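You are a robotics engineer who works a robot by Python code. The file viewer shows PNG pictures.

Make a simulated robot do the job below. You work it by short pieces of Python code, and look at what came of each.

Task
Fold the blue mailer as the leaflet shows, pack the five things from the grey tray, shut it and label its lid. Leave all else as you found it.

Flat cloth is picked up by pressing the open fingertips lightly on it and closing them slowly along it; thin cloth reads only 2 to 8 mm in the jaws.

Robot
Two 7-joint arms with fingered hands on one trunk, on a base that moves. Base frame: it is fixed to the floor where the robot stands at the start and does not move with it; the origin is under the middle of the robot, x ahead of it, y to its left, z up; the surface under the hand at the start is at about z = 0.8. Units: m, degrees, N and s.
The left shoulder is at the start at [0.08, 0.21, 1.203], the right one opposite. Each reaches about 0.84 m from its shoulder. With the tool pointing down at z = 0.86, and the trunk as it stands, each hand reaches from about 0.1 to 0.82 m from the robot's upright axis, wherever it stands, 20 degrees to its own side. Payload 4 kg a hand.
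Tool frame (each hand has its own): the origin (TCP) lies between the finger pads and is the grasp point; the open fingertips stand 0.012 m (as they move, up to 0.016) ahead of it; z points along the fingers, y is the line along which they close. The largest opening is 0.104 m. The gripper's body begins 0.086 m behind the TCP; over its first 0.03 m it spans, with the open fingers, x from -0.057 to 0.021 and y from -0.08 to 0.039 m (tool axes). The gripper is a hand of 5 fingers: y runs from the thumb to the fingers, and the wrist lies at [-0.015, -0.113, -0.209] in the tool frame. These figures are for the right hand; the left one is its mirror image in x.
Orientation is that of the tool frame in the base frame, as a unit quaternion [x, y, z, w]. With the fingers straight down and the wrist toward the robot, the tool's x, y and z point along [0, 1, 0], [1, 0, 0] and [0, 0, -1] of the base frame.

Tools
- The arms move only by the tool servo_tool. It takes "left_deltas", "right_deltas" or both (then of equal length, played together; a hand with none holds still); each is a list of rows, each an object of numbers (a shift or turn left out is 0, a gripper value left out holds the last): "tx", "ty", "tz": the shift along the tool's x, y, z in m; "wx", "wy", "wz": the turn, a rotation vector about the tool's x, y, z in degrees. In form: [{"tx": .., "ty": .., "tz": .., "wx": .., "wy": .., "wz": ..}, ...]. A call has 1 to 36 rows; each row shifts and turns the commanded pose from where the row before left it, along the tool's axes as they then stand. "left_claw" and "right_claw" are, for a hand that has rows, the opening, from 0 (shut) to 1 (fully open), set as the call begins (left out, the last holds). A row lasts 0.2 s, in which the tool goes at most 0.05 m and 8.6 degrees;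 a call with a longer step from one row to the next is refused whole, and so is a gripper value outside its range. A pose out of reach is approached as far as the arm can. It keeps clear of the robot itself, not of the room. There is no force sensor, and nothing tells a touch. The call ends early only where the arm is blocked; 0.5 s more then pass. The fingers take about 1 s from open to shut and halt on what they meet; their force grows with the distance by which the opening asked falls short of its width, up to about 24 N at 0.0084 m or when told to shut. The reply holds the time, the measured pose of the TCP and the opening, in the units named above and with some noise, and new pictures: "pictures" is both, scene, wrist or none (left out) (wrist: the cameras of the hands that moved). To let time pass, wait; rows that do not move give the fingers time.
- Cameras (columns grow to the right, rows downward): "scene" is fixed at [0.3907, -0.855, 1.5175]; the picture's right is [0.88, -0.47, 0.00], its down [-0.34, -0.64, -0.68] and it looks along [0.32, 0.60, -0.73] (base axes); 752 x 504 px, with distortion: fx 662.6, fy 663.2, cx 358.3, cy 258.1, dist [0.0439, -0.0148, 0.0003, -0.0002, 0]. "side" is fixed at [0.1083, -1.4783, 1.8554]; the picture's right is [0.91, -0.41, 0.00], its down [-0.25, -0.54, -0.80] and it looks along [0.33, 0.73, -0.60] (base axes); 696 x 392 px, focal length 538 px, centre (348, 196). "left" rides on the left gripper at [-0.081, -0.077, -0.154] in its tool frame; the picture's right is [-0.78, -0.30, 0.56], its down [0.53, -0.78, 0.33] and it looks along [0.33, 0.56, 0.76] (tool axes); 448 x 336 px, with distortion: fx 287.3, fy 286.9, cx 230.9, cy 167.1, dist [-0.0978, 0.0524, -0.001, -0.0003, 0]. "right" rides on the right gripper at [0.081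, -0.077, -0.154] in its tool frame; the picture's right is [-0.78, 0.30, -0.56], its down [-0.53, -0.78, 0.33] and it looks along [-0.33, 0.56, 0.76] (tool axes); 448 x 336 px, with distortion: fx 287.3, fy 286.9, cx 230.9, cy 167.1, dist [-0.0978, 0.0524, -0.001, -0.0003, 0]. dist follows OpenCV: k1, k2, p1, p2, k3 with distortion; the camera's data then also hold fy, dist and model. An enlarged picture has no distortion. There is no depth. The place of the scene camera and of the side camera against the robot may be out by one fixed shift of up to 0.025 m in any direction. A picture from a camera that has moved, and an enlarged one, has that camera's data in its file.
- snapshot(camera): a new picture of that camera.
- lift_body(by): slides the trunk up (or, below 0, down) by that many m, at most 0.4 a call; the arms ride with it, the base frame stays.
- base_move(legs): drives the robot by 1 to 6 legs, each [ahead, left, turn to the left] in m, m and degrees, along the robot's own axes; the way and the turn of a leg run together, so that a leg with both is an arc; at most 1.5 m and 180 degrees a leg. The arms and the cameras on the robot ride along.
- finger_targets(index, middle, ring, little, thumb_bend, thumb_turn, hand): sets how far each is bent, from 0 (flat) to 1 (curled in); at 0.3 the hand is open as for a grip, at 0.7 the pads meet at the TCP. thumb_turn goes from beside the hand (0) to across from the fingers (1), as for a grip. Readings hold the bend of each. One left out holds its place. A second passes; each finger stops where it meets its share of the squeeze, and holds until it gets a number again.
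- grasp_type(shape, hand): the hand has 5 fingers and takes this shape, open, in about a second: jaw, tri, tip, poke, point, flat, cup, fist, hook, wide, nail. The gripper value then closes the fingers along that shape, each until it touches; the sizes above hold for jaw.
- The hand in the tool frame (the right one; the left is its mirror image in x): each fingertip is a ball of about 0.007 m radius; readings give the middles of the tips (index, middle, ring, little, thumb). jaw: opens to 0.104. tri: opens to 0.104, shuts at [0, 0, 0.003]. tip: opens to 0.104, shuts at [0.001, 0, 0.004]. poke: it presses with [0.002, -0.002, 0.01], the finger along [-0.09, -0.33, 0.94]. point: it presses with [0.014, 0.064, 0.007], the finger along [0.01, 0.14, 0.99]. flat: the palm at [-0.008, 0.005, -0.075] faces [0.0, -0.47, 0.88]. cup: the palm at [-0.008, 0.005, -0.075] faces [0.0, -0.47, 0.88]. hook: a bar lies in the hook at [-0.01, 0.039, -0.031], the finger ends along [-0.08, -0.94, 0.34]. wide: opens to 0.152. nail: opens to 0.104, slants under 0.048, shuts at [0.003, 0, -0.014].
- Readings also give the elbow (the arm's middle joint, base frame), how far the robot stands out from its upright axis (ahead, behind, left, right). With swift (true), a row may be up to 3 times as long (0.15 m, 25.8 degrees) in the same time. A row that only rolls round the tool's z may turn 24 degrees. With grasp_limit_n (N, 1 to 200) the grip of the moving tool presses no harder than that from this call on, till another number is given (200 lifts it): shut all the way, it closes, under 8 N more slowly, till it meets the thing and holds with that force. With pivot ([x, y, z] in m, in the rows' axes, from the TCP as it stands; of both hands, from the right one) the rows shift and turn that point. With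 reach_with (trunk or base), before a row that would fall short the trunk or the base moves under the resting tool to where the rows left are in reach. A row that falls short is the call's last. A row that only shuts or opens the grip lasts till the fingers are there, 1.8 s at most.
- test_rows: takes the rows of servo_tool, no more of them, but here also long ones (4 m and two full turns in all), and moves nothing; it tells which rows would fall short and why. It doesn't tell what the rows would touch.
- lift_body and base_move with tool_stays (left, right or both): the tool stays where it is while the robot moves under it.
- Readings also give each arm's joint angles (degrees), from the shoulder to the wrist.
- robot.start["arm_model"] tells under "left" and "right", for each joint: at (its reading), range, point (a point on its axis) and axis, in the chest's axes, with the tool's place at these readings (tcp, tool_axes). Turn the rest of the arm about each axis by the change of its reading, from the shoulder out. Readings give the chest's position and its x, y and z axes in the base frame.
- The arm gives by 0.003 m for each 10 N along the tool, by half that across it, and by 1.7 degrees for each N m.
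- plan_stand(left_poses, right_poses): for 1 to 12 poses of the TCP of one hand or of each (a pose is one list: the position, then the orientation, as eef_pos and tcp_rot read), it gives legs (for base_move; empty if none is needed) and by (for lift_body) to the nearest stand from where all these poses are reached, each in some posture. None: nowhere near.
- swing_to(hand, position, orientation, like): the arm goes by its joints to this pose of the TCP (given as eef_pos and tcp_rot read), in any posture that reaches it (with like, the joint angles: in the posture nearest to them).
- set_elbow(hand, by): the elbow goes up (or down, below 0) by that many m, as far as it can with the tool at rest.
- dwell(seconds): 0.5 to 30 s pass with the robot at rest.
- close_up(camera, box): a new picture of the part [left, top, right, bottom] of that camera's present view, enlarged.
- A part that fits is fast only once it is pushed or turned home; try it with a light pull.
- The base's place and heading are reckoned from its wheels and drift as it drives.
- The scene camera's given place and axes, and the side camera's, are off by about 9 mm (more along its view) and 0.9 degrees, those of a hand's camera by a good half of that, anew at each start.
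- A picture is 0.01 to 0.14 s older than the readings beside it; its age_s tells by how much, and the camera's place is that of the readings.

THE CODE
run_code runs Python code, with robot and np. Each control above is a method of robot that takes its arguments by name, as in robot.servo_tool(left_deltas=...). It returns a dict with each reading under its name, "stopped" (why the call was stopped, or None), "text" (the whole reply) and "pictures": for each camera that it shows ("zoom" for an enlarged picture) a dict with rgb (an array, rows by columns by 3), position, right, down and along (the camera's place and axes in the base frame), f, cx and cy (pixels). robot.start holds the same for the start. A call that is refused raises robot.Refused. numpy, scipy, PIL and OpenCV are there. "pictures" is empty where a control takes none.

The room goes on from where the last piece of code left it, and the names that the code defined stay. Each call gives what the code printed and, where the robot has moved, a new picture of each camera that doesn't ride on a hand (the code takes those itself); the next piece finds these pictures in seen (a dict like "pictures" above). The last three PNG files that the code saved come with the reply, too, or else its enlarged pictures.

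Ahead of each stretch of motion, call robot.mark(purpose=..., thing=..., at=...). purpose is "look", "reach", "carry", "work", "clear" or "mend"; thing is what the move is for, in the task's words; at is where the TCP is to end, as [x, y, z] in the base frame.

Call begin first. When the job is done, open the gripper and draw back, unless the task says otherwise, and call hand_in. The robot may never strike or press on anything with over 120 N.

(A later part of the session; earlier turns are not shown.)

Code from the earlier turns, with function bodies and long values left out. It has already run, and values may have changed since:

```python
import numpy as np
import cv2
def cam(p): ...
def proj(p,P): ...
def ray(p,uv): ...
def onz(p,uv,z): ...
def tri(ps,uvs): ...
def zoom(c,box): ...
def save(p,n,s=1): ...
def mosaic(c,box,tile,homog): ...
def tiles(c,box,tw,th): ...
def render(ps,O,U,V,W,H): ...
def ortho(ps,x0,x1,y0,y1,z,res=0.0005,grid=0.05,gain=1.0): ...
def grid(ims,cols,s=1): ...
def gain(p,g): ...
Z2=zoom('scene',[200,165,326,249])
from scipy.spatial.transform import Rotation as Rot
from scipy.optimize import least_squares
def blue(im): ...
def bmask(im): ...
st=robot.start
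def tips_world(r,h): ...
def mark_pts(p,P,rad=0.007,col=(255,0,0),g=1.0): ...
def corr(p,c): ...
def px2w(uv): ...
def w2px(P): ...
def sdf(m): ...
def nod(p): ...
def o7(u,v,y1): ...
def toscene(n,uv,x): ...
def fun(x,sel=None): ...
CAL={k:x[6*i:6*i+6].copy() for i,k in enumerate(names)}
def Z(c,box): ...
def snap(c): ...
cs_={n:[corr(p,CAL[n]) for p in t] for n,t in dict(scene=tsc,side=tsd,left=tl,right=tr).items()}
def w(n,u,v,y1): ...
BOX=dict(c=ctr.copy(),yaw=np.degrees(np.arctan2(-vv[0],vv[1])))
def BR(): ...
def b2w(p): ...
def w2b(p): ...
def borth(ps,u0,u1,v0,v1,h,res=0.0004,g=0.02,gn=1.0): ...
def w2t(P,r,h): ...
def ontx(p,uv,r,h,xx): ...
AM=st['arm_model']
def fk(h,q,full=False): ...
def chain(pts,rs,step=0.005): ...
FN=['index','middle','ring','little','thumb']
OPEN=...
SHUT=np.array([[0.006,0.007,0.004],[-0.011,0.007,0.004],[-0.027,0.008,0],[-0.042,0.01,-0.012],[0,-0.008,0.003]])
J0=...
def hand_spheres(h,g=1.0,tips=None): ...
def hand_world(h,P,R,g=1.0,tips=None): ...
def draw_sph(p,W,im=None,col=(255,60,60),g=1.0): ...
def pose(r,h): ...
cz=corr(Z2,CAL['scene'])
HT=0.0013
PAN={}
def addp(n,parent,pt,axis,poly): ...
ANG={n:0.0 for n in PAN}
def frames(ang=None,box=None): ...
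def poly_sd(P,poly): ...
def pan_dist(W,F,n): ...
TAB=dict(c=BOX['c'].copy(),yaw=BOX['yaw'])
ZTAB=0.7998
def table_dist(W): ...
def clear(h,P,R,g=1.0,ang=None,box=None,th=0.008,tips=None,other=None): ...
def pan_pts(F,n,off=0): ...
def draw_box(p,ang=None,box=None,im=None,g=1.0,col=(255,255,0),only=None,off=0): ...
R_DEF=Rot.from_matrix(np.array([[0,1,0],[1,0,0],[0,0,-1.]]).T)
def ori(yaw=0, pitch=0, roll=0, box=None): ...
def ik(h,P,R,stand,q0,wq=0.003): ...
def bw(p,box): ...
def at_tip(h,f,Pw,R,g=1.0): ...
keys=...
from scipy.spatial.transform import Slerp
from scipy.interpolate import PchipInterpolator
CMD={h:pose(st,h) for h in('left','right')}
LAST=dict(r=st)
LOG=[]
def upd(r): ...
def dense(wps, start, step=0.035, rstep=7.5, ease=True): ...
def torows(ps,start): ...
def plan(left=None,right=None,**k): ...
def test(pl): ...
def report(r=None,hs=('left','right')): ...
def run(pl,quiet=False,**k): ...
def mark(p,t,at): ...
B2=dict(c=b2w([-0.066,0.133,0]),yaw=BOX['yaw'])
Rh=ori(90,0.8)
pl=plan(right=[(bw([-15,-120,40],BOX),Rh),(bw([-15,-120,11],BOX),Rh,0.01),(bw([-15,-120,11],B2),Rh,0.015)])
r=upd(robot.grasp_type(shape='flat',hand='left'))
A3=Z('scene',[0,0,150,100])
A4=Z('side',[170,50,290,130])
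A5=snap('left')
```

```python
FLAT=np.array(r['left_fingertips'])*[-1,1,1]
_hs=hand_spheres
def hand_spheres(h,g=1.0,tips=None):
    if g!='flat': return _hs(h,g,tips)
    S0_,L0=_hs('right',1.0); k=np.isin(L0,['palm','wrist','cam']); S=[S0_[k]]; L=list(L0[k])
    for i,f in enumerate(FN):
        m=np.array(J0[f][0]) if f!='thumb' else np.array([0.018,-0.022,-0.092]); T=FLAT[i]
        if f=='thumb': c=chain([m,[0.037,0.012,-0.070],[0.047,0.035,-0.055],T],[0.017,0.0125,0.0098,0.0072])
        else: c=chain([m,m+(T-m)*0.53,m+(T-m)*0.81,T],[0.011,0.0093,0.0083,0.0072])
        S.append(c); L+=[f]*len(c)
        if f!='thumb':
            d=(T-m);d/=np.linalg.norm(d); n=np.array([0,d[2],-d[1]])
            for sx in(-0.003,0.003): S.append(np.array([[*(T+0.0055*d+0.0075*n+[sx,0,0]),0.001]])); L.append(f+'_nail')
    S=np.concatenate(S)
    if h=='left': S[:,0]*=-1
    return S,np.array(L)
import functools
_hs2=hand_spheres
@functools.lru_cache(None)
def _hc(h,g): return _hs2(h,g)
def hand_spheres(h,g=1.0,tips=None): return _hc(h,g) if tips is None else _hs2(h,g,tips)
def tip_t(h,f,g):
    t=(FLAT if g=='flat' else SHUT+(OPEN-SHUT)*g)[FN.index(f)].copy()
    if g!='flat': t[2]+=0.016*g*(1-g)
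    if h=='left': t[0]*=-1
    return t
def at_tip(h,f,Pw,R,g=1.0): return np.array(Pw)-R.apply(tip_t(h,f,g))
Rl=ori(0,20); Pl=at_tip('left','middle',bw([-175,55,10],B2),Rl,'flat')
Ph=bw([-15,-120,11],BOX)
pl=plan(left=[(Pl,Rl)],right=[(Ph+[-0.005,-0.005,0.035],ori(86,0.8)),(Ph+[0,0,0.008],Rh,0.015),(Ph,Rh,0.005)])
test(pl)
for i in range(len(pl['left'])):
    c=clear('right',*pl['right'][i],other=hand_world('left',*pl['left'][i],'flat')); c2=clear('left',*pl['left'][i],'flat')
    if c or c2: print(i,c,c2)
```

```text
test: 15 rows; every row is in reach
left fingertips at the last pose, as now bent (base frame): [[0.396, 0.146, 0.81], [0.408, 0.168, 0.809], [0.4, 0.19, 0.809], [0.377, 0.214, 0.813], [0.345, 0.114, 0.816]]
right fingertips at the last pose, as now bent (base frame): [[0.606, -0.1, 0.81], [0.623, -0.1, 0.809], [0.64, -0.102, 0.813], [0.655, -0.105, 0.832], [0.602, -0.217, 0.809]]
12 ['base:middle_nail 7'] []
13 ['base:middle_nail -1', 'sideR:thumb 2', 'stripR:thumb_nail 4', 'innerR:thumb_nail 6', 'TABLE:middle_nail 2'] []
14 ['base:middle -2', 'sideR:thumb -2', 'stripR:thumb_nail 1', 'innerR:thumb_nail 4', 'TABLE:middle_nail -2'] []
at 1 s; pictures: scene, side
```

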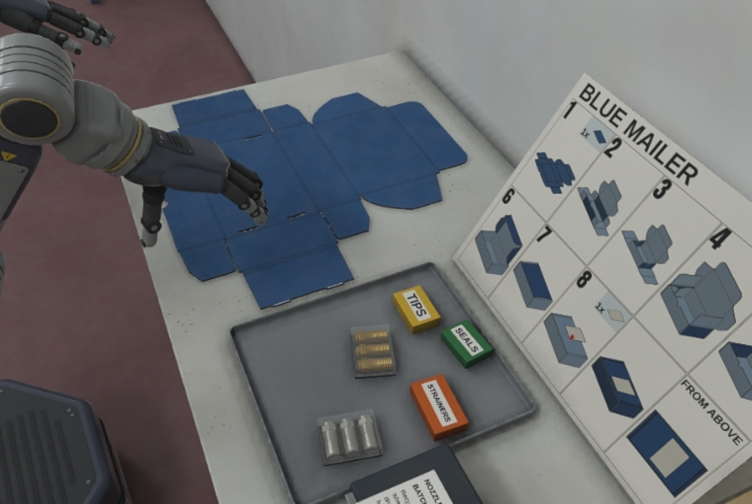

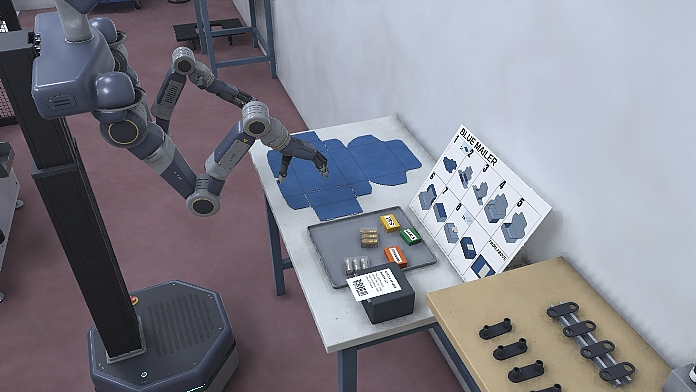

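```python
mark('reach','blue mailer',Ph)
r=run(pl); print(r['right_fingertips'],r['right_elbow'],r['left_elbow'],r['chest position'])
print(tips_world(r,'right'))
a=snap('right'); b=snap('left')
save(grid([draw_box(a),draw_box(b)],2),'a.png',1.7)
```

```text
left P [0.3151 0.164  0.7548] err mm [-1.6 -0.8 -2.2] rot err [-0.2 -0.1  0. ] open 0.0001 bend [0.02, 0.0, 0.0, 0.0, 0.7, 0.0] q [-4.4, -45.3, -2.7, 113.3, -12.3, -11.1, 11.5]
right P [ 0.6086 -0.1587  0.8133] err mm [ 0.8 -0.7  2.3] rot err [ 0.2 -0.5 -0.2] open 0.1031 bend [0.3, 0.31, 0.3, 0.3, 0.3, 0.97] q [6.1, 55.0, 3.0, 32.4, 35.5, -89.3, -94.0]
t 4.4 stopped None
[[0.006, 0.0574, 0.0033], [-0.0108, 0.0587, 0.0044], [-0.0273, 0.0597, 0.0003], [-0.0436, 0.0573, -0.0195], [0.0, -0.0592, 0.0021]] [0.3096, -0.2337, 1.0176] [-0.1442, 0.2296, 1.0073] [0.0012, -0.0005, 1.203]
[[ 0.6076 -0.1009  0.811 ]
 [ 0.6244 -0.1011  0.8101]
 [ 0.6409 -0.1016  0.8144]
 [ 0.6567 -0.1057  0.8343]
 [ 0.6035 -0.2176  0.8101]]
at 4 s; pictures: scene, side, a.png
```

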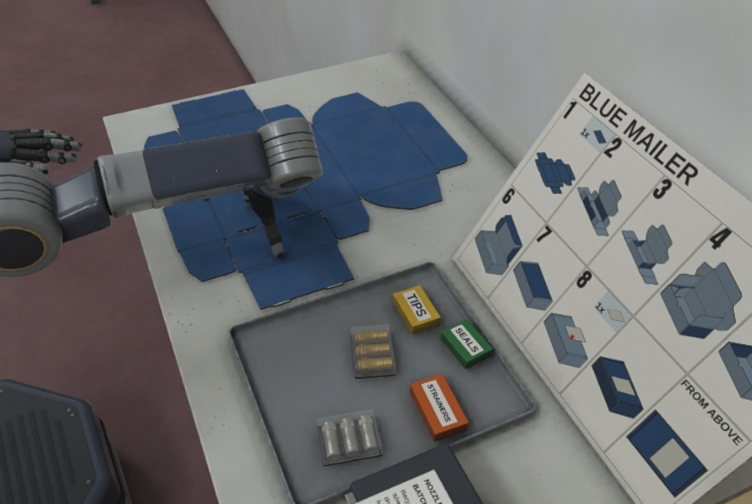

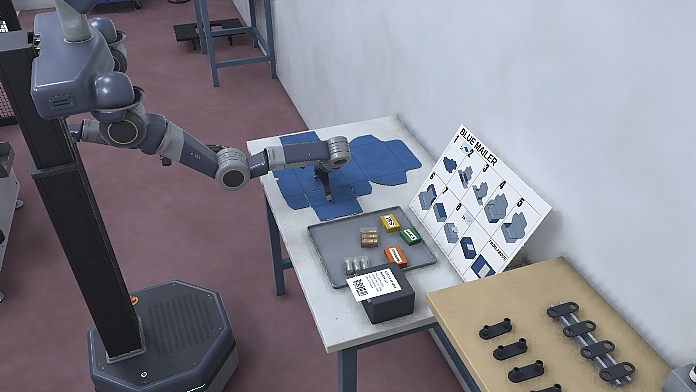

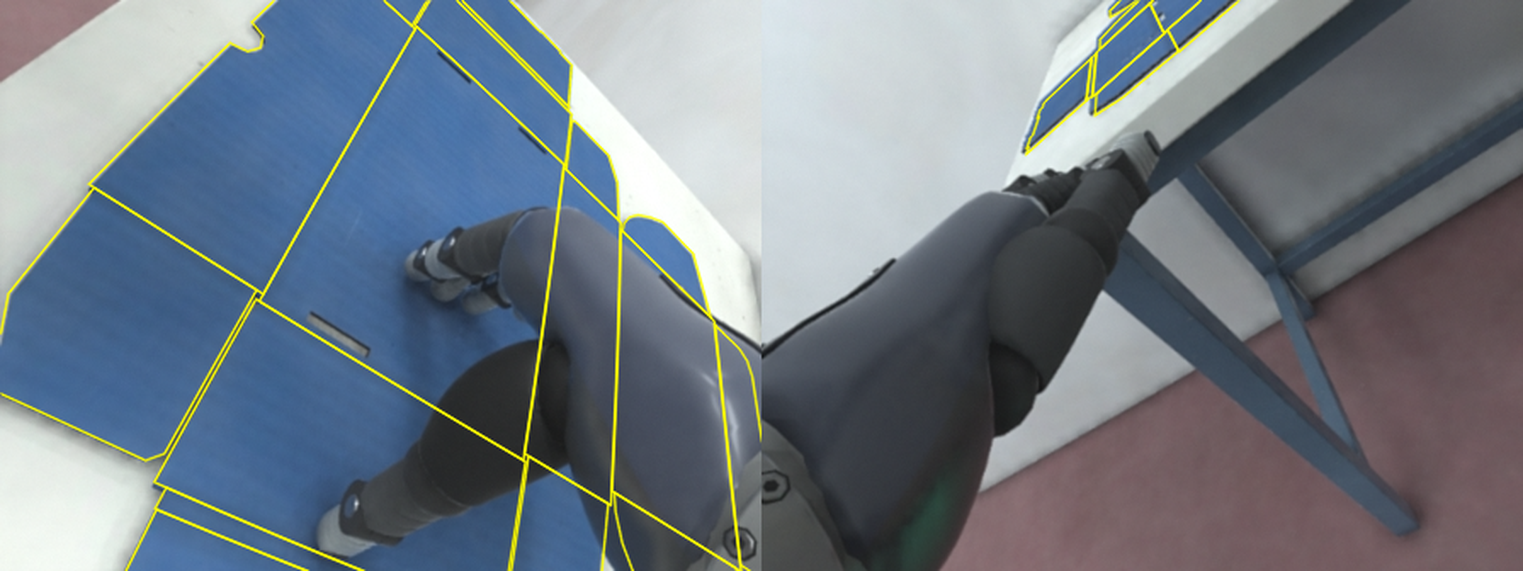

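```python
print(r['left_fingertips'])
Ph2=bw([-15,-120,11],B2)
d=Ph2-Ph
pl=plan(right=[(Ph+d*0.08,Rh,0.008),(Ph+d*0.92,Rh,0.018),(Ph2,Rh,0.008)])
mark('work','blue mailer',Ph2)
r=run(pl); report(r,['left'])
a=snap('right'); b=snap('left')
save(grid([draw_box(a,box=B2),draw_box(b,box=B2)],2),'a.png',1.7)
```

```text
[[-0.0112, 0.0929, -0.0202], [0.0105, 0.1055, -0.0188], [0.0324, 0.0973, -0.0242], [0.0557, 0.0759, -0.0374], [-0.0401, 0.057, -0.0466]]
right P [ 0.5537 -0.0196  0.8135] err mm [0.6 0.4 2.5] rot err [ 0.2 -0.5 -0.4] open 0.1036 bend [0.3, 0.3, 0.3, 0.3, 0.29, 0.97] q [-9.4, 42.0, 1.6, 54.8, 35.7, -86.8, -75.8]
t 6.8 stopped None
left P [0.3141 0.1639 0.7535] err mm [-2.6 -0.9 -3.5] rot err [-0.2 -0.1  0.2] open 0.0001 bend [0.02, 0.0, 0.0, 0.0, 0.7, 0.0] q [-4.4, -45.2, -2.7, 113.3, -12.2, -11.3, 11.5]
t 6.8 stopped None
at 7 s; pictures: scene, side, a.png
```

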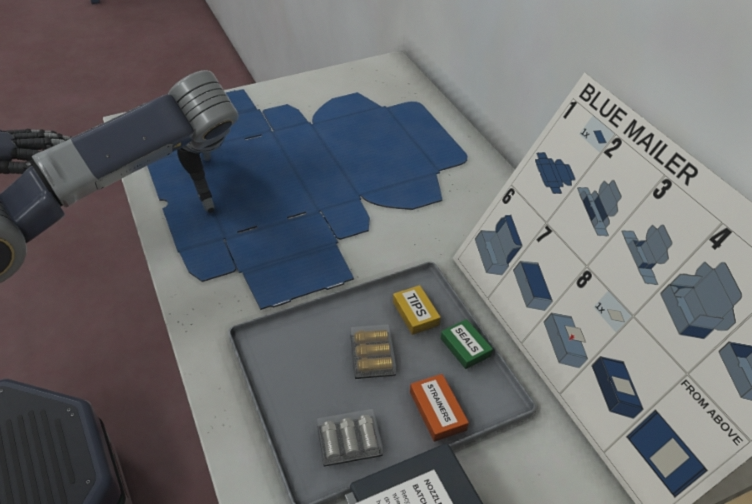

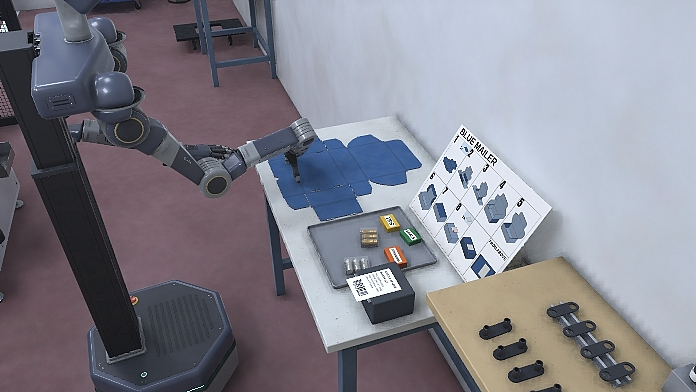

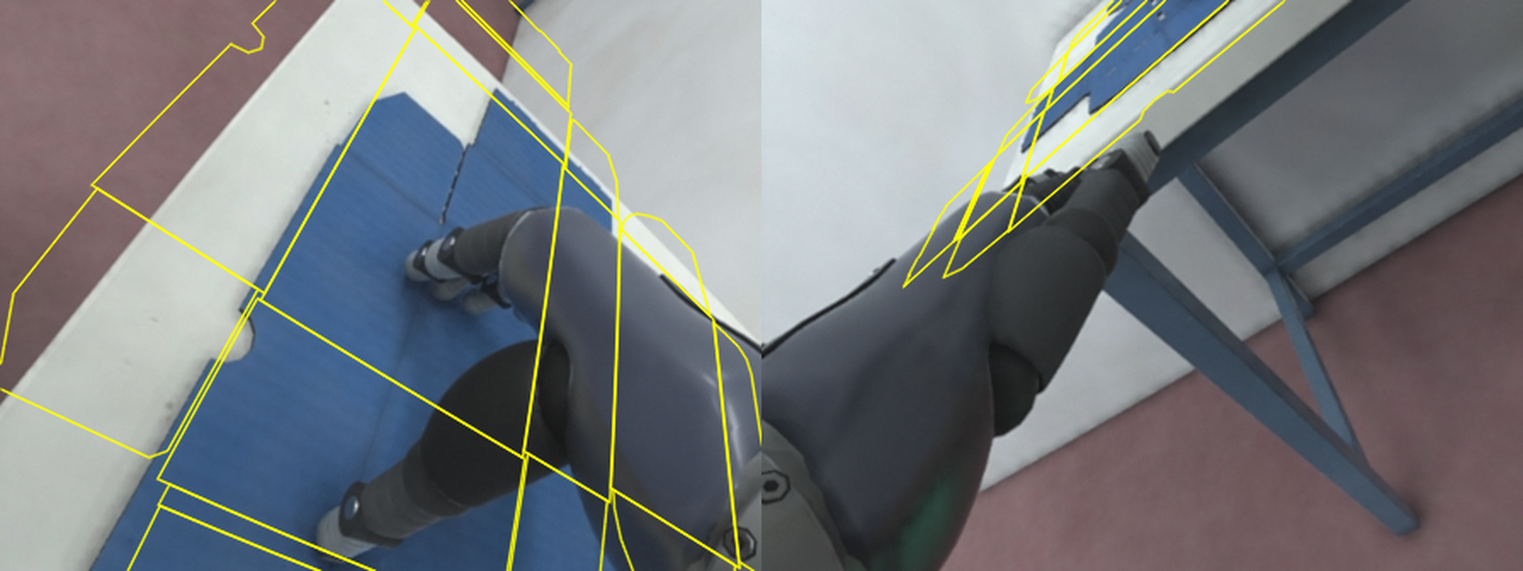

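```python
P0=CMD['right'][0].copy()
mark('mend','blue mailer',P0-[0,0,0.003])
r=run(plan(right=[(P0-[0,0,0.003],Rh,0.0015)])); print(r['right_fingertips'],r['chest position'],r['chest axes']); print(tips_world(r,'right')); report(r,['left'])
```

```text
right P [ 0.5548 -0.0197  0.8121] err mm [1.7 0.3 4.1] rot err [ 0.5 -0.8 -0.4] open 0.1031 bend [0.3, 0.3, 0.3, 0.3, 0.29, 0.97] q [-9.4, 42.0, 1.7, 54.3, 36.0, -86.4, -76.2]
t 7.9 stopped None
[[0.006, 0.0574, 0.0033], [-0.0097, 0.0594, 0.0029], [-0.0273, 0.0597, 0.0003], [-0.0436, 0.0573, -0.0195], [0.0001, -0.0604, 0.0005]] [0.0012, 0.001, 1.2023] [[1.0, -0.0001, -0.0005], [0.0001, 1.0, 0.0002], [0.0005, -0.0002, 1.0]]
[[ 0.554   0.0381  0.8101]
 [ 0.5698  0.0386  0.8108]
 [ 0.5873  0.0373  0.8136]
 [ 0.6031  0.033   0.8336]
 [ 0.5493 -0.0798  0.8101]]
left P [0.3138 0.1636 0.7536] err mm [-2.9 -1.2 -3.4] rot err [-0.2 -0.1  0.1] open 0.0001 bend [0.02, 0.0, 0.0, 0.0, 0.7, 0.0] q [-4.5, -45.1, -2.7, 113.2, -12.2, -11.3, 11.5]
t 7.9 stopped None
at 8 s; pictures: scene, side
```

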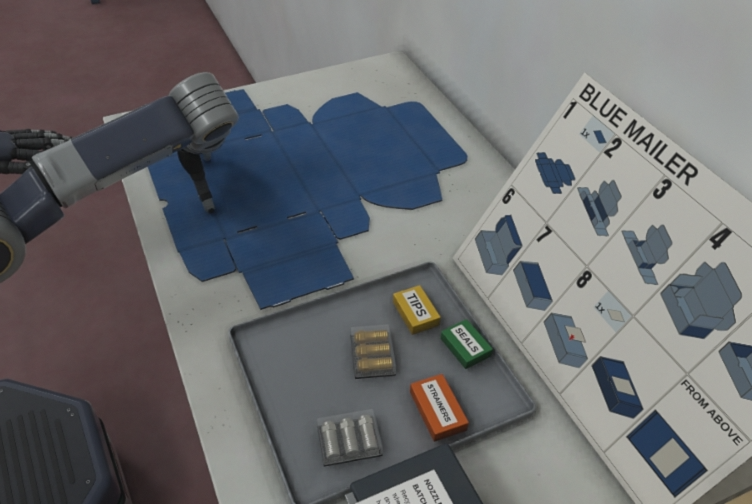

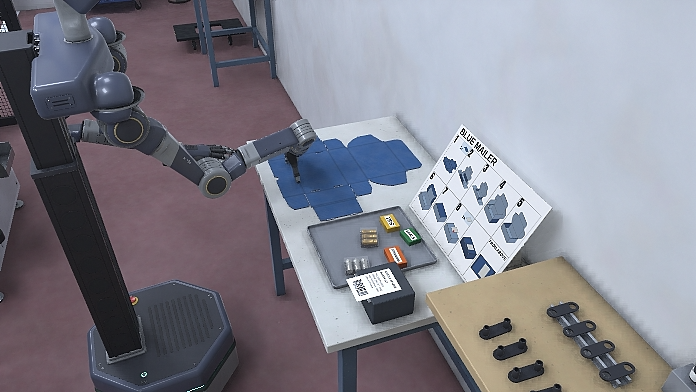

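```python
Rh=ori(90,0.8,-6)
t_mid=(OPEN[0]+OPEN[4])/2
print(Rh.apply(OPEN)*1000)
c0=CMD['right'][0]+CMD['right'][1].apply(t_mid)
P1=c0-Rh.apply(t_mid)-[0,0,0.0015]
dirv=(B2['c']-BOX['c']); L=np.linalg.norm(dirv); dirv/=L
pl=plan(right=[(P1,Rh,0.002),(P1+dirv*0.03,Rh,0.008)],rstep=3)
mark('work','blue mailer',P1+dirv*0.03)
r=run(pl); print(r['right_fingertips']); print(tips_world(r,'right'))
Bx=dict(c=BOX['c']+dirv*0.03,yaw=BOX['yaw'])
a=snap('right'); b=Z('scene',[100,60,480,320])
save(grid([draw_box(a,box=Bx),draw_box(b,box=Bx,g=1.5)],2),'a.png',1.2)
```

```text
[[ -0.8705  57.916   -3.2084]
 [ 15.9571  57.9214  -2.0295]
 [ 32.664   57.4711   3.7599]
 [ 45.8196  53.5958  24.2395]
 [ -4.6253 -59.0836  -3.0112]]
right P [0.5448 0.0078 0.8123] err mm [ 3.1 -0.1  5.5] rot err [ 0.4 -0.4 -0.3] open 0.0979 bend [0.3, 0.29, 0.3, 0.3, 0.34, 0.97] q [-13.0, 36.8, 0.2, 62.6, 34.5, -81.8, -73.9]
t 9.6 stopped None
[[0.006, 0.0574, 0.0033], [-0.0124, 0.0603, 0.0041], [-0.0273, 0.0597, 0.0003], [-0.0436, 0.0573, -0.0195], [-0.0014, -0.0594, 0.0004]]
[[ 0.5442  0.0655  0.8096]
 [ 0.5628  0.0668  0.8109]
 [ 0.577   0.0648  0.8163]
 [ 0.5907  0.0608  0.8377]
 [ 0.5411 -0.0515  0.8108]]
at 10 s; pictures: scene, side, a.png
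```

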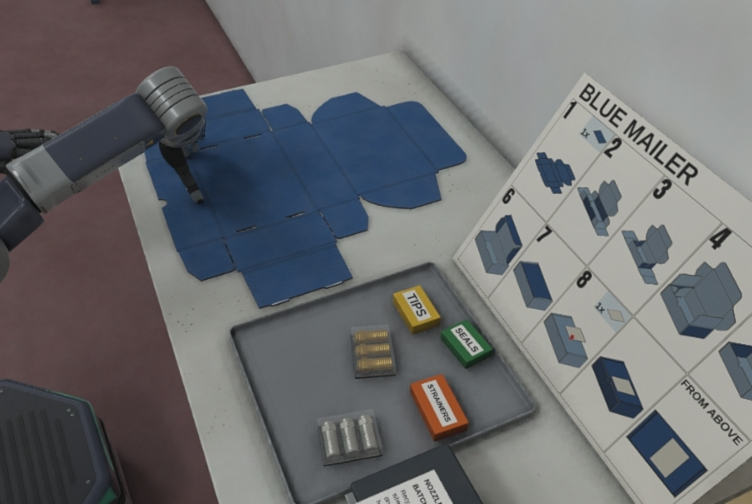

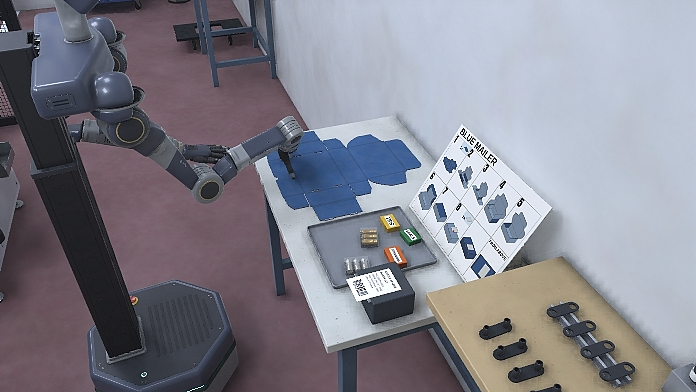

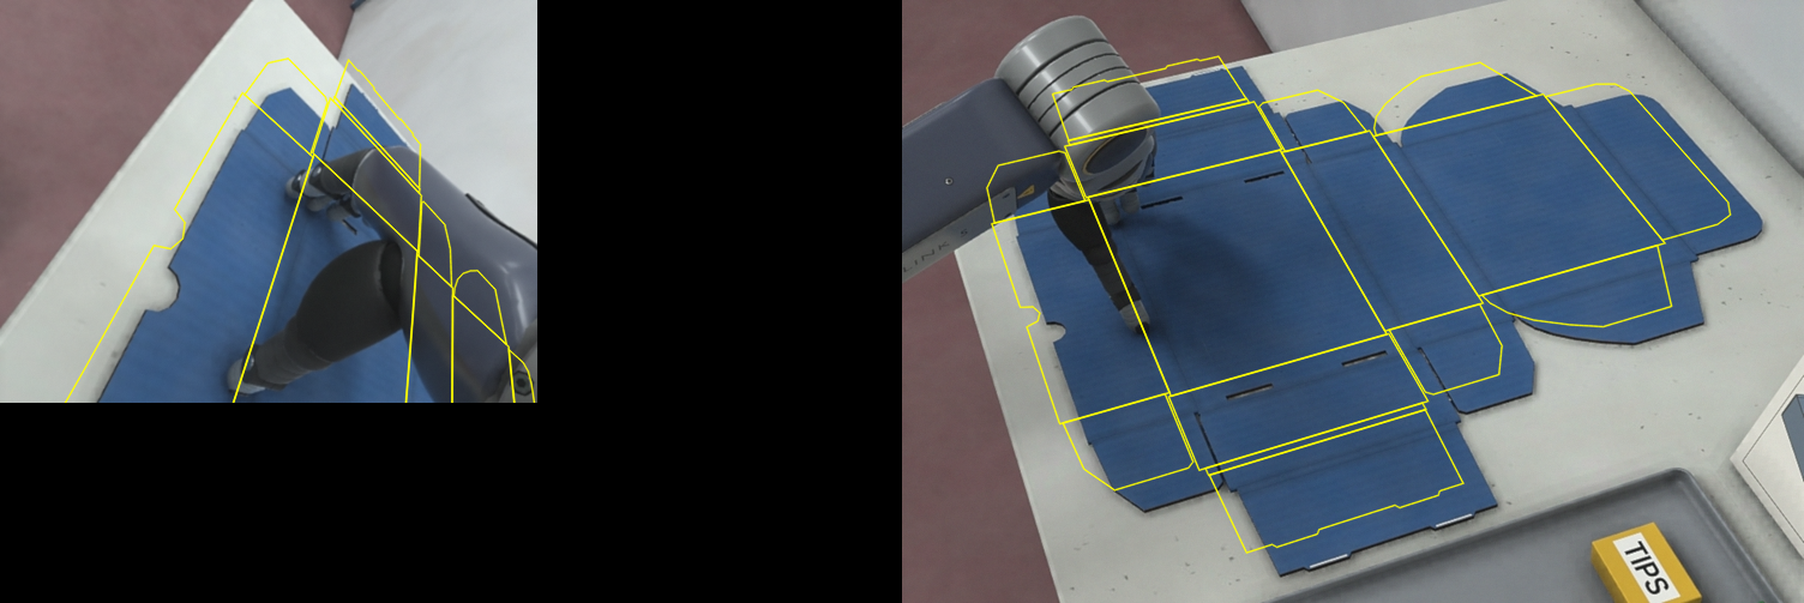

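```python
T=tips_world(r,'right')
def zat(c,P,size,cal=True):
    p=snap(c); q=proj(p,P)[0]; d=(np.array(P)-p['position'])@p['along']; w=size*p['f']/d; H,W=p['rgb'].shape[:2]; hh=w*H/W
    x0=np.clip(q[0]-w/2,0,max(0,W-w)); y0=np.clip(q[1]-hh/2,0,max(0,H-hh))
    return Z(c,[x0,y0,min(W,x0+w),min(H,y0+hh)])
a=zat('right',T[4],0.05); b=zat('right',T[1],0.07); c=zat('scene',T[4],0.12); d=zat('left',T[0],0.14)
save(grid([a,b,gain(c,1.6),d],2),'a.png',1.1)
```

```text
at 10 s; pictures: a.png
```

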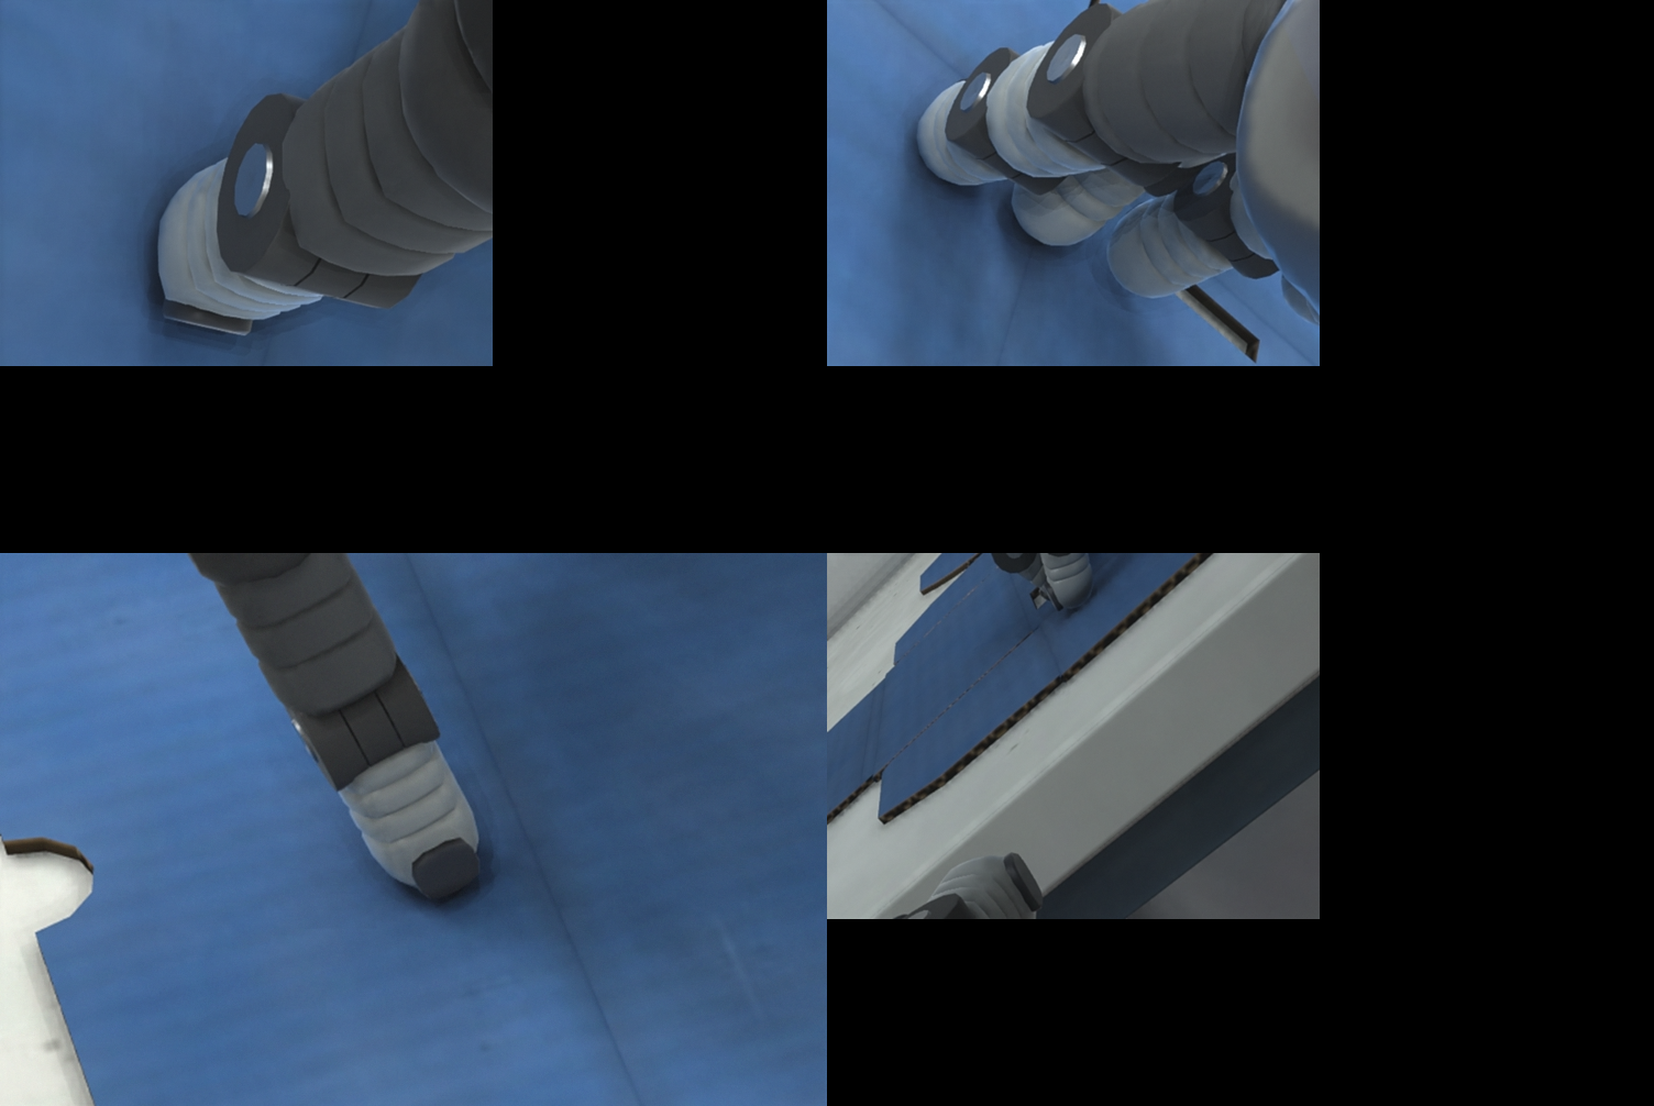

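```python
mark('mend','blue mailer',CMD['right'][0])
r=upd(robot.finger_targets(hand='right',index=0,middle=0,ring=0,little=0,thumb_bend=0,thumb_turn=1))
report(r); print(r['right_fingertips']); print(tips_world(r,'right'))
# pose fit of the blank from blue edges
def edge_samples(F,names_,step=0.006,off=HT):
    out=[]
    for n in names_:
        R,t=F[n]; p=PAN[n]['poly']; p2=np.roll(p,-1,0)
        for a_,b_ in zip(p,p2):
            Ln=np.linalg.norm(b_-a_); k=int(Ln/step)
            if k<2: continue
            e=(b_-a_)/Ln; nr=np.array([e[1],-e[0]])
            if poly_sd(((a_+b_)/2+nr*0.0005)[None],p)[0]<0: nr=-nr
            for s in np.linspace(0,1,k+2)[1:-1]:
                q=a_+(b_-a_)*s
                if any(poly_sd((q+nr*0.005)[None],PAN[m]['poly'])[0]<0 for m in PAN): continue
                out.append((n,q,nr))
    return out
def fit_flat(ps,box,names_,ang=None,rng=0.005,iters=3):
    box=dict(box); ES=edge_samples(frames(ang,box),names_)
    for it in range(iters):
        F=frames(ang,box); A=[];B=[]
        X=np.array([F[n][0]@[*q,HT]+F[n][1] for n,q,nr in ES]); N=np.array([F[n][0]@[*nr,0] for n,q,nr in ES])
        ss=np.linspace(-rng,rng,41)
        for p in ps:
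            Q=X[:,None]+N[:,None]*ss[None,:,None]; uv=proj(p,Q.reshape(-1,3)).reshape(len(X),-1,2).astype(np.float32); H,W=p['rgb'].shape[:2]
            v=cv2.remap(p['rgb'],uv[...,0],uv[...,1],cv2.INTER_LINEAR).astype(float); d=v[...,2]-v[...,0]
            ok=(uv[...,0].min(1)>1)&(uv[...,0].max(1)<W-2)&(uv[...,1].min(1)>1)&(uv[...,1].max(1)<H-2)&((X-p['position'])@p['along']>0.03)
            din=d[:,:5].mean(1); ok&=(din>30)&(d[:,-5:].mean(1)<8)&(v[:,-4:].mean((1,2))>45)
            for i in np.where(ok)[0]:
                j=np.argmax(d[i]<din[i]/2)
                if j<1: continue
                s=ss[j-1]+(ss[j]-ss[j-1])*(d[i,j-1]-din[i]/2)/(d[i,j-1]-d[i,j]); c=X[i]-box['c']
                A.append([N[i,0],N[i,1],c[0]*N[i,1]-c[1]*N[i,0]]);B.append(s)
        A=np.array(A);B=np.array(B)
        o=least_squares(lambda x:A@x-B,np.zeros(3),loss='soft_l1',f_scale=0.0005)
        box['c']=box['c']+[o.x[0],o.x[1],0]; box['yaw']=box['yaw']+np.degrees(o.x[2])
    print('fit n',len(B),'med res mm',round(np.median(abs(o.fun))*1000,2),box)
    return box
b=Z('scene',[100,60,480,320])
Bn=fit_flat([b],BOX,list(PAN),rng=0.007); B0=fit_flat(cs_['scene'],BOX,list(PAN)); print((Bn['c']-B0['c'])*1000,Bn['yaw']-B0['yaw'],dirv)
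```

```text
left P [0.3141 0.164  0.7535] err mm [-2.6 -0.8 -3.5] rot err [-0.2  0.1  0.3] open 0.0001 bend [0.02, 0.0, 0.0, 0.0, 0.7, 0.0] q [-4.4, -45.2, -2.7, 113.3, -12.2, -11.2, 11.5]
right P [0.5423 0.0094 0.8111] err mm [0.6 1.5 4.3] rot err [-0.1  0.1 -0.2] open 0.1531 bend [0.06, 0.0, 0.0, 0.0, 0.06, 0.97] q [-13.1, 36.6, 0.0, 62.5, 34.3, -81.9, -73.7]
t 11.6 stopped None
[[0.0106, 0.0894, -0.0159], [-0.0102, 0.106, -0.0193], [-0.0332, 0.0967, -0.0237], [-0.053, 0.0758, -0.0365], [0.002, -0.0779, -0.0068]]
[[ 0.5378  0.0993  0.8269]
 [ 0.5594  0.1141  0.8327]
 [ 0.581   0.1028  0.8393]
 [ 0.5975  0.0802  0.8538]
 [ 0.533  -0.0681  0.8167]]
fit n 267 med res mm 0.23 {'c': array([ 0.6322, -0.0371,  0.8   ]), 'yaw': np.float64(-4.900791990752436)}
fit n 331 med res mm 0.22 {'c': array([ 0.6331, -0.0391,  0.8   ]), 'yaw': np.float64(-4.901383316578691)}
[-0.947  1.989  0.   ] 0.0005913258262548737 [-0.3683  0.9297  0.    ]
at 12 s; pictures: scene, side, 154_zoom.png
```

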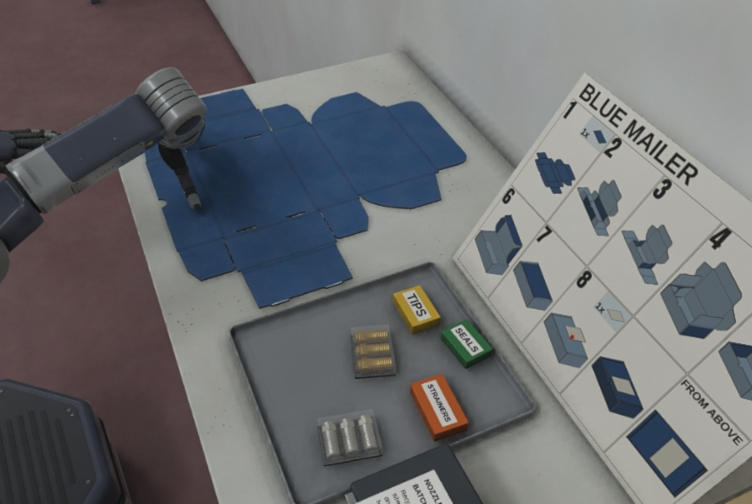

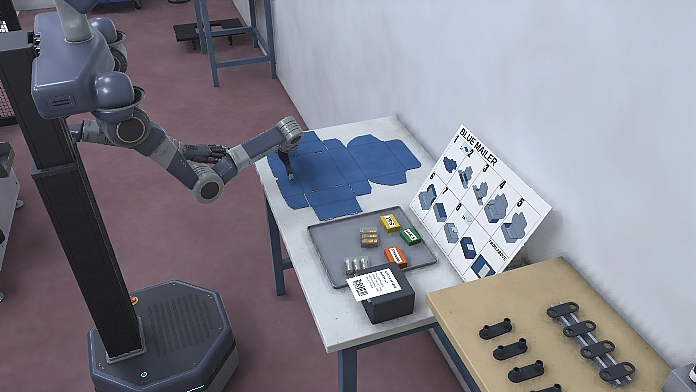

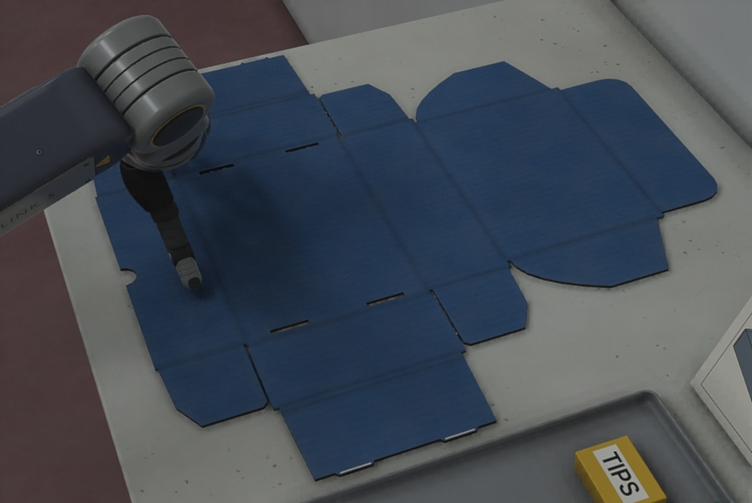

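```python
BOX=Bn
def sync(hs=('left','right')):
    for h in hs: CMD[h]=pose(LAST['r'],h)
def plan(left=None,right=None,**k):
    D={h:dense(w,pose(LAST['r'],h),**k) for h,w in(('left',left),('right',right)) if w}
    n=max(len(d[0]) for d in D.values())
    return {h:(d[0] if len(d[0])==n else d[1](n)) for h,d in D.items()}
def test(pl):
    n=len(next(iter(pl.values())))
    idx=list(range(n)) if n<=36 else list(np.round(np.linspace(0,n-1,36)).astype(int))
    r=robot.test_rows(**{h+'_deltas':torows([p[i] for i in idx],pose(LAST['r'],h)) for h,p in pl.items()}); print('test:',n,'rows;',' | '.join(l for l in r['text'].split('\n') if 'fingertips' not in l)); return r
def run(pl,quiet=False,**k):
    n=len(next(iter(pl.values()))); nc=int(np.ceil(n/36)); cut=np.round(np.linspace(0,n,nc+1)).astype(int)
    for a,b in zip(cut[:-1],cut[1:]):
        r=upd(robot.servo_tool(**{h+'_deltas':torows(p[a:b],pose(LAST['r'],h)) for h,p in pl.items()},**k))
        for h,p in pl.items(): CMD[h]=p[b-1]
        if r['stopped'] or 'short' in r['text']:
            print(r['text']); break
    if not quiet: report(r,pl.keys())
    return r
Rh=ori(90,-3,1)
TR_=np.array(r['right_fingertips']); print(Rh.apply(TR_)*1000)
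Pi=bw([-14,-55,10],BOX)   # index tip at first touch
Ph=Pi-Rh.apply(TR_[0])
P,R=pose(r,'right')
pl=plan(right=[(P+(Ph-P)*[0.3,0.3,0]+[0,0,0.008],ori(90,-2,-3)),(Ph+[0,0,0.012],Rh),(Ph,Rh,0.008),(Ph-[0,0,0.006],Rh,0.003)])
test(pl)
mark('mend','blue mailer',Ph)
r=run(pl); print(r['right_fingertips']); print(tips_world(r,'right'))
```

```text
[[ -2.6668  90.6689  11.3827]
 [ 19.5294 105.5824  13.5458]
 [ 41.7529  94.5867  18.0244]
 [ 59.993   72.7471  31.553 ]
 [ -8.4189 -76.9996  10.9009]]
test: 10 rows; every row is in reach
right P [ 0.6204 -0.1819  0.7946] err mm [ 4.2 -0.5  2. ] rot err [-0.5 -0.4  0.4] open 0.1623 bend [0.0, 0.0, 0.0, 0.0, 0.05, 0.97] q [7.6, 61.3, 0.8, 19.0, 32.9, -84.1, -98.0]
t 14.1 stopped None
[[0.0116, 0.0957, -0.025], [-0.0093, 0.1075, -0.0201], [-0.0332, 0.0967, -0.0237], [-0.053, 0.0758, -0.0365], [0.0061, -0.0799, -0.0091]]
[[ 0.6166 -0.0843  0.8139]
 [ 0.6383 -0.0745  0.8081]
 [ 0.6613 -0.0869  0.8121]
 [ 0.6796 -0.1084  0.8259]
 [ 0.6083 -0.2604  0.8086]]
at 14 s; pictures: scene, side
```

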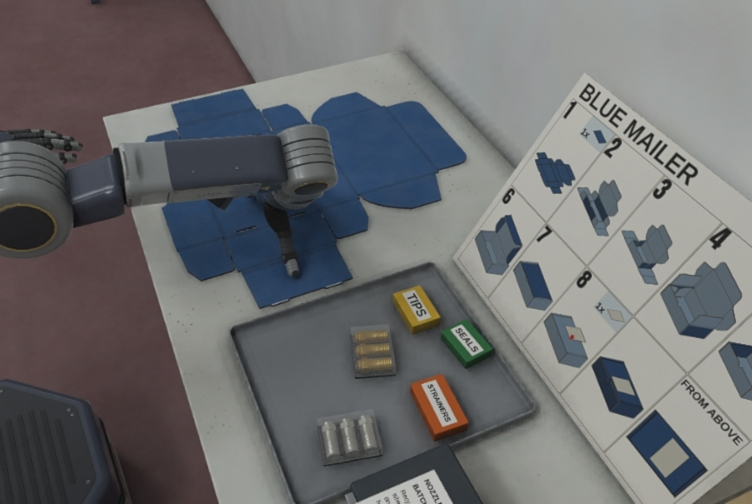

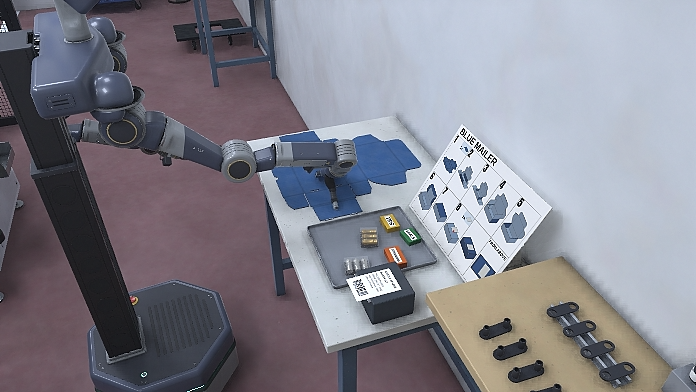

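```python
dv=B2['c']-BOX['c']; L=np.linalg.norm(dv); dirv=dv/L
P,R=pose(r,'right'); zp=P[2]-0.0028; Rh=R
Pend=P+dv; Pend[2]=zp
mark('work','blue mailer',Pend)
P1=P.copy(); P1[2]=zp
r=run(plan(right=[(P1,R,0.003),(P1+dirv*0.04,R,0.01)])); print(tips_world(r,'right'))
Bx=dict(c=BOX['c']+dirv*0.039,yaw=BOX['yaw'])
b=Z('scene',[80,40,480,320])
save(draw_box(b,box=Bx,g=1.5),'a.png',1.2)
```

```text
right P [ 0.6023 -0.1483  0.7929] err mm [-3.3 -3.5  1.1] rot err [-0.  -0.  -0.3] open 0.163 bend [0.0, 0.0, 0.0, 0.0, 0.03, 1.0] q [3.9, 54.1, 0.9, 31.8, 32.8, -86.6, -91.5]
t 15.6 stopped None
[[ 0.5991 -0.0506  0.8122]
 [ 0.6175 -0.0402  0.8082]
 [ 0.6438 -0.0535  0.8104]
 [ 0.662  -0.0752  0.8243]
 [ 0.5918 -0.227   0.8082]]
at 16 s; pictures: scene, side, a.png
```

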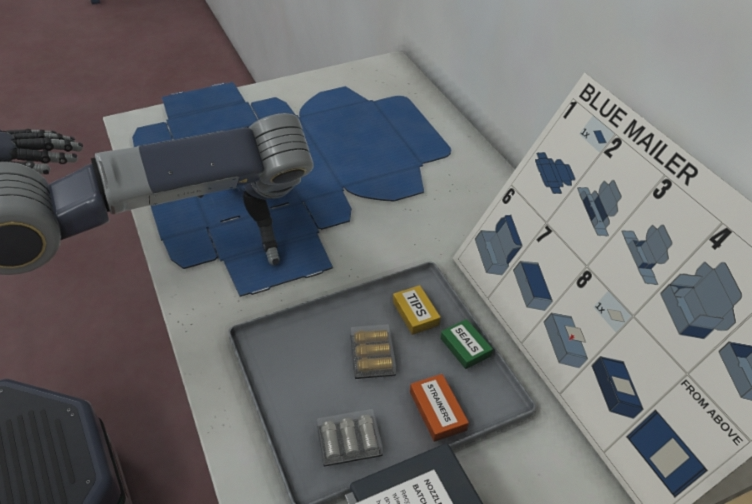

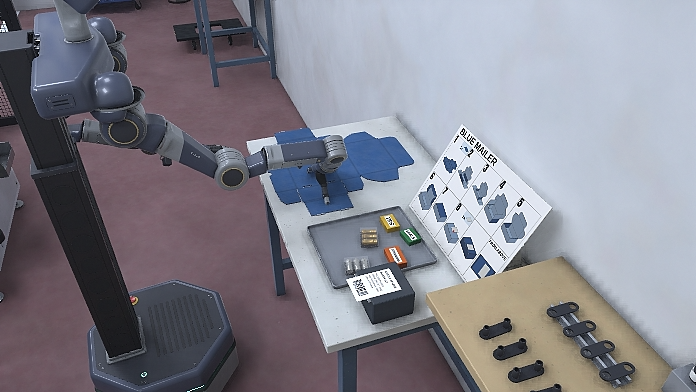

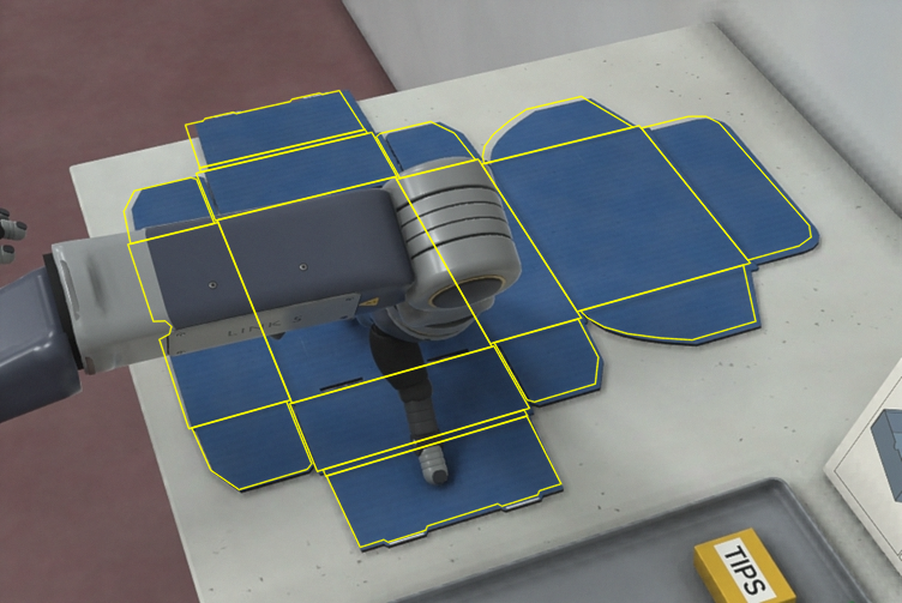

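```python
BOX=fit_flat([b],dict(c=Bx['c']+[0.003,-0.002,0],yaw=Bx['yaw']-0.4),list(PAN),rng=0.007)
P,R=pose(r,'right')
dy=Rot.from_euler('z',B2['yaw']-BOX['yaw'],degrees=True)
Pend=B2['c']+dy.apply(P-BOX['c']); Pend[2]=P[2]-0.002; Rend=dy*R
P1=P+(Pend-P)*0.03; P1[2]=Pend[2]
mark('work','blue mailer',Pend)
r=run(plan(right=[(P1,R,0.004),(Pend-(Pend-P1)*0.06,Rend,0.016),(Pend,Rend,0.007)])); print(tips_world(r,'right'))
b=Z('scene',[40,30,440,300]); a=snap('right'); c=snap('left')
BOX=fit_flat([b,a],B2,list(PAN),rng=0.008)
print((BOX['c']-B2['c'])*1000)
save(grid([draw_box(b,g=1.5),draw_box(a),draw_box(c)],2),'a.png',1.2)
```

```text
fit n 276 med res mm 0.26 {'c': array([ 0.6208, -0.0053,  0.8   ]), 'yaw': np.float64(-5.747853378144655)}
right P [ 0.5636 -0.0435  0.7933] err mm [1.7 1.4 2.4] rot err [ 0.8 -0.8 -0.1] open 0.1634 bend [0.0, 0.01, 0.0, 0.0, 0.0, 1.0] q [-7.3, 44.6, 0.2, 48.0, 33.5, -85.6, -79.3]
t 17.8 stopped None
[[ 0.5587  0.0538  0.8138]
 [ 0.5882  0.061   0.807 ]
 [ 0.6035  0.0527  0.8133]
 [ 0.6218  0.03    0.8265]
 [ 0.5692 -0.1234  0.8086]]
fit n 192 med res mm 0.56 {'c': array([0.5954, 0.0915, 0.8   ]), 'yaw': np.float64(-4.581878830092877)}
[17.3497 -6.8436  0.    ]
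at 18 s; pictures: scene, side, a.png
```

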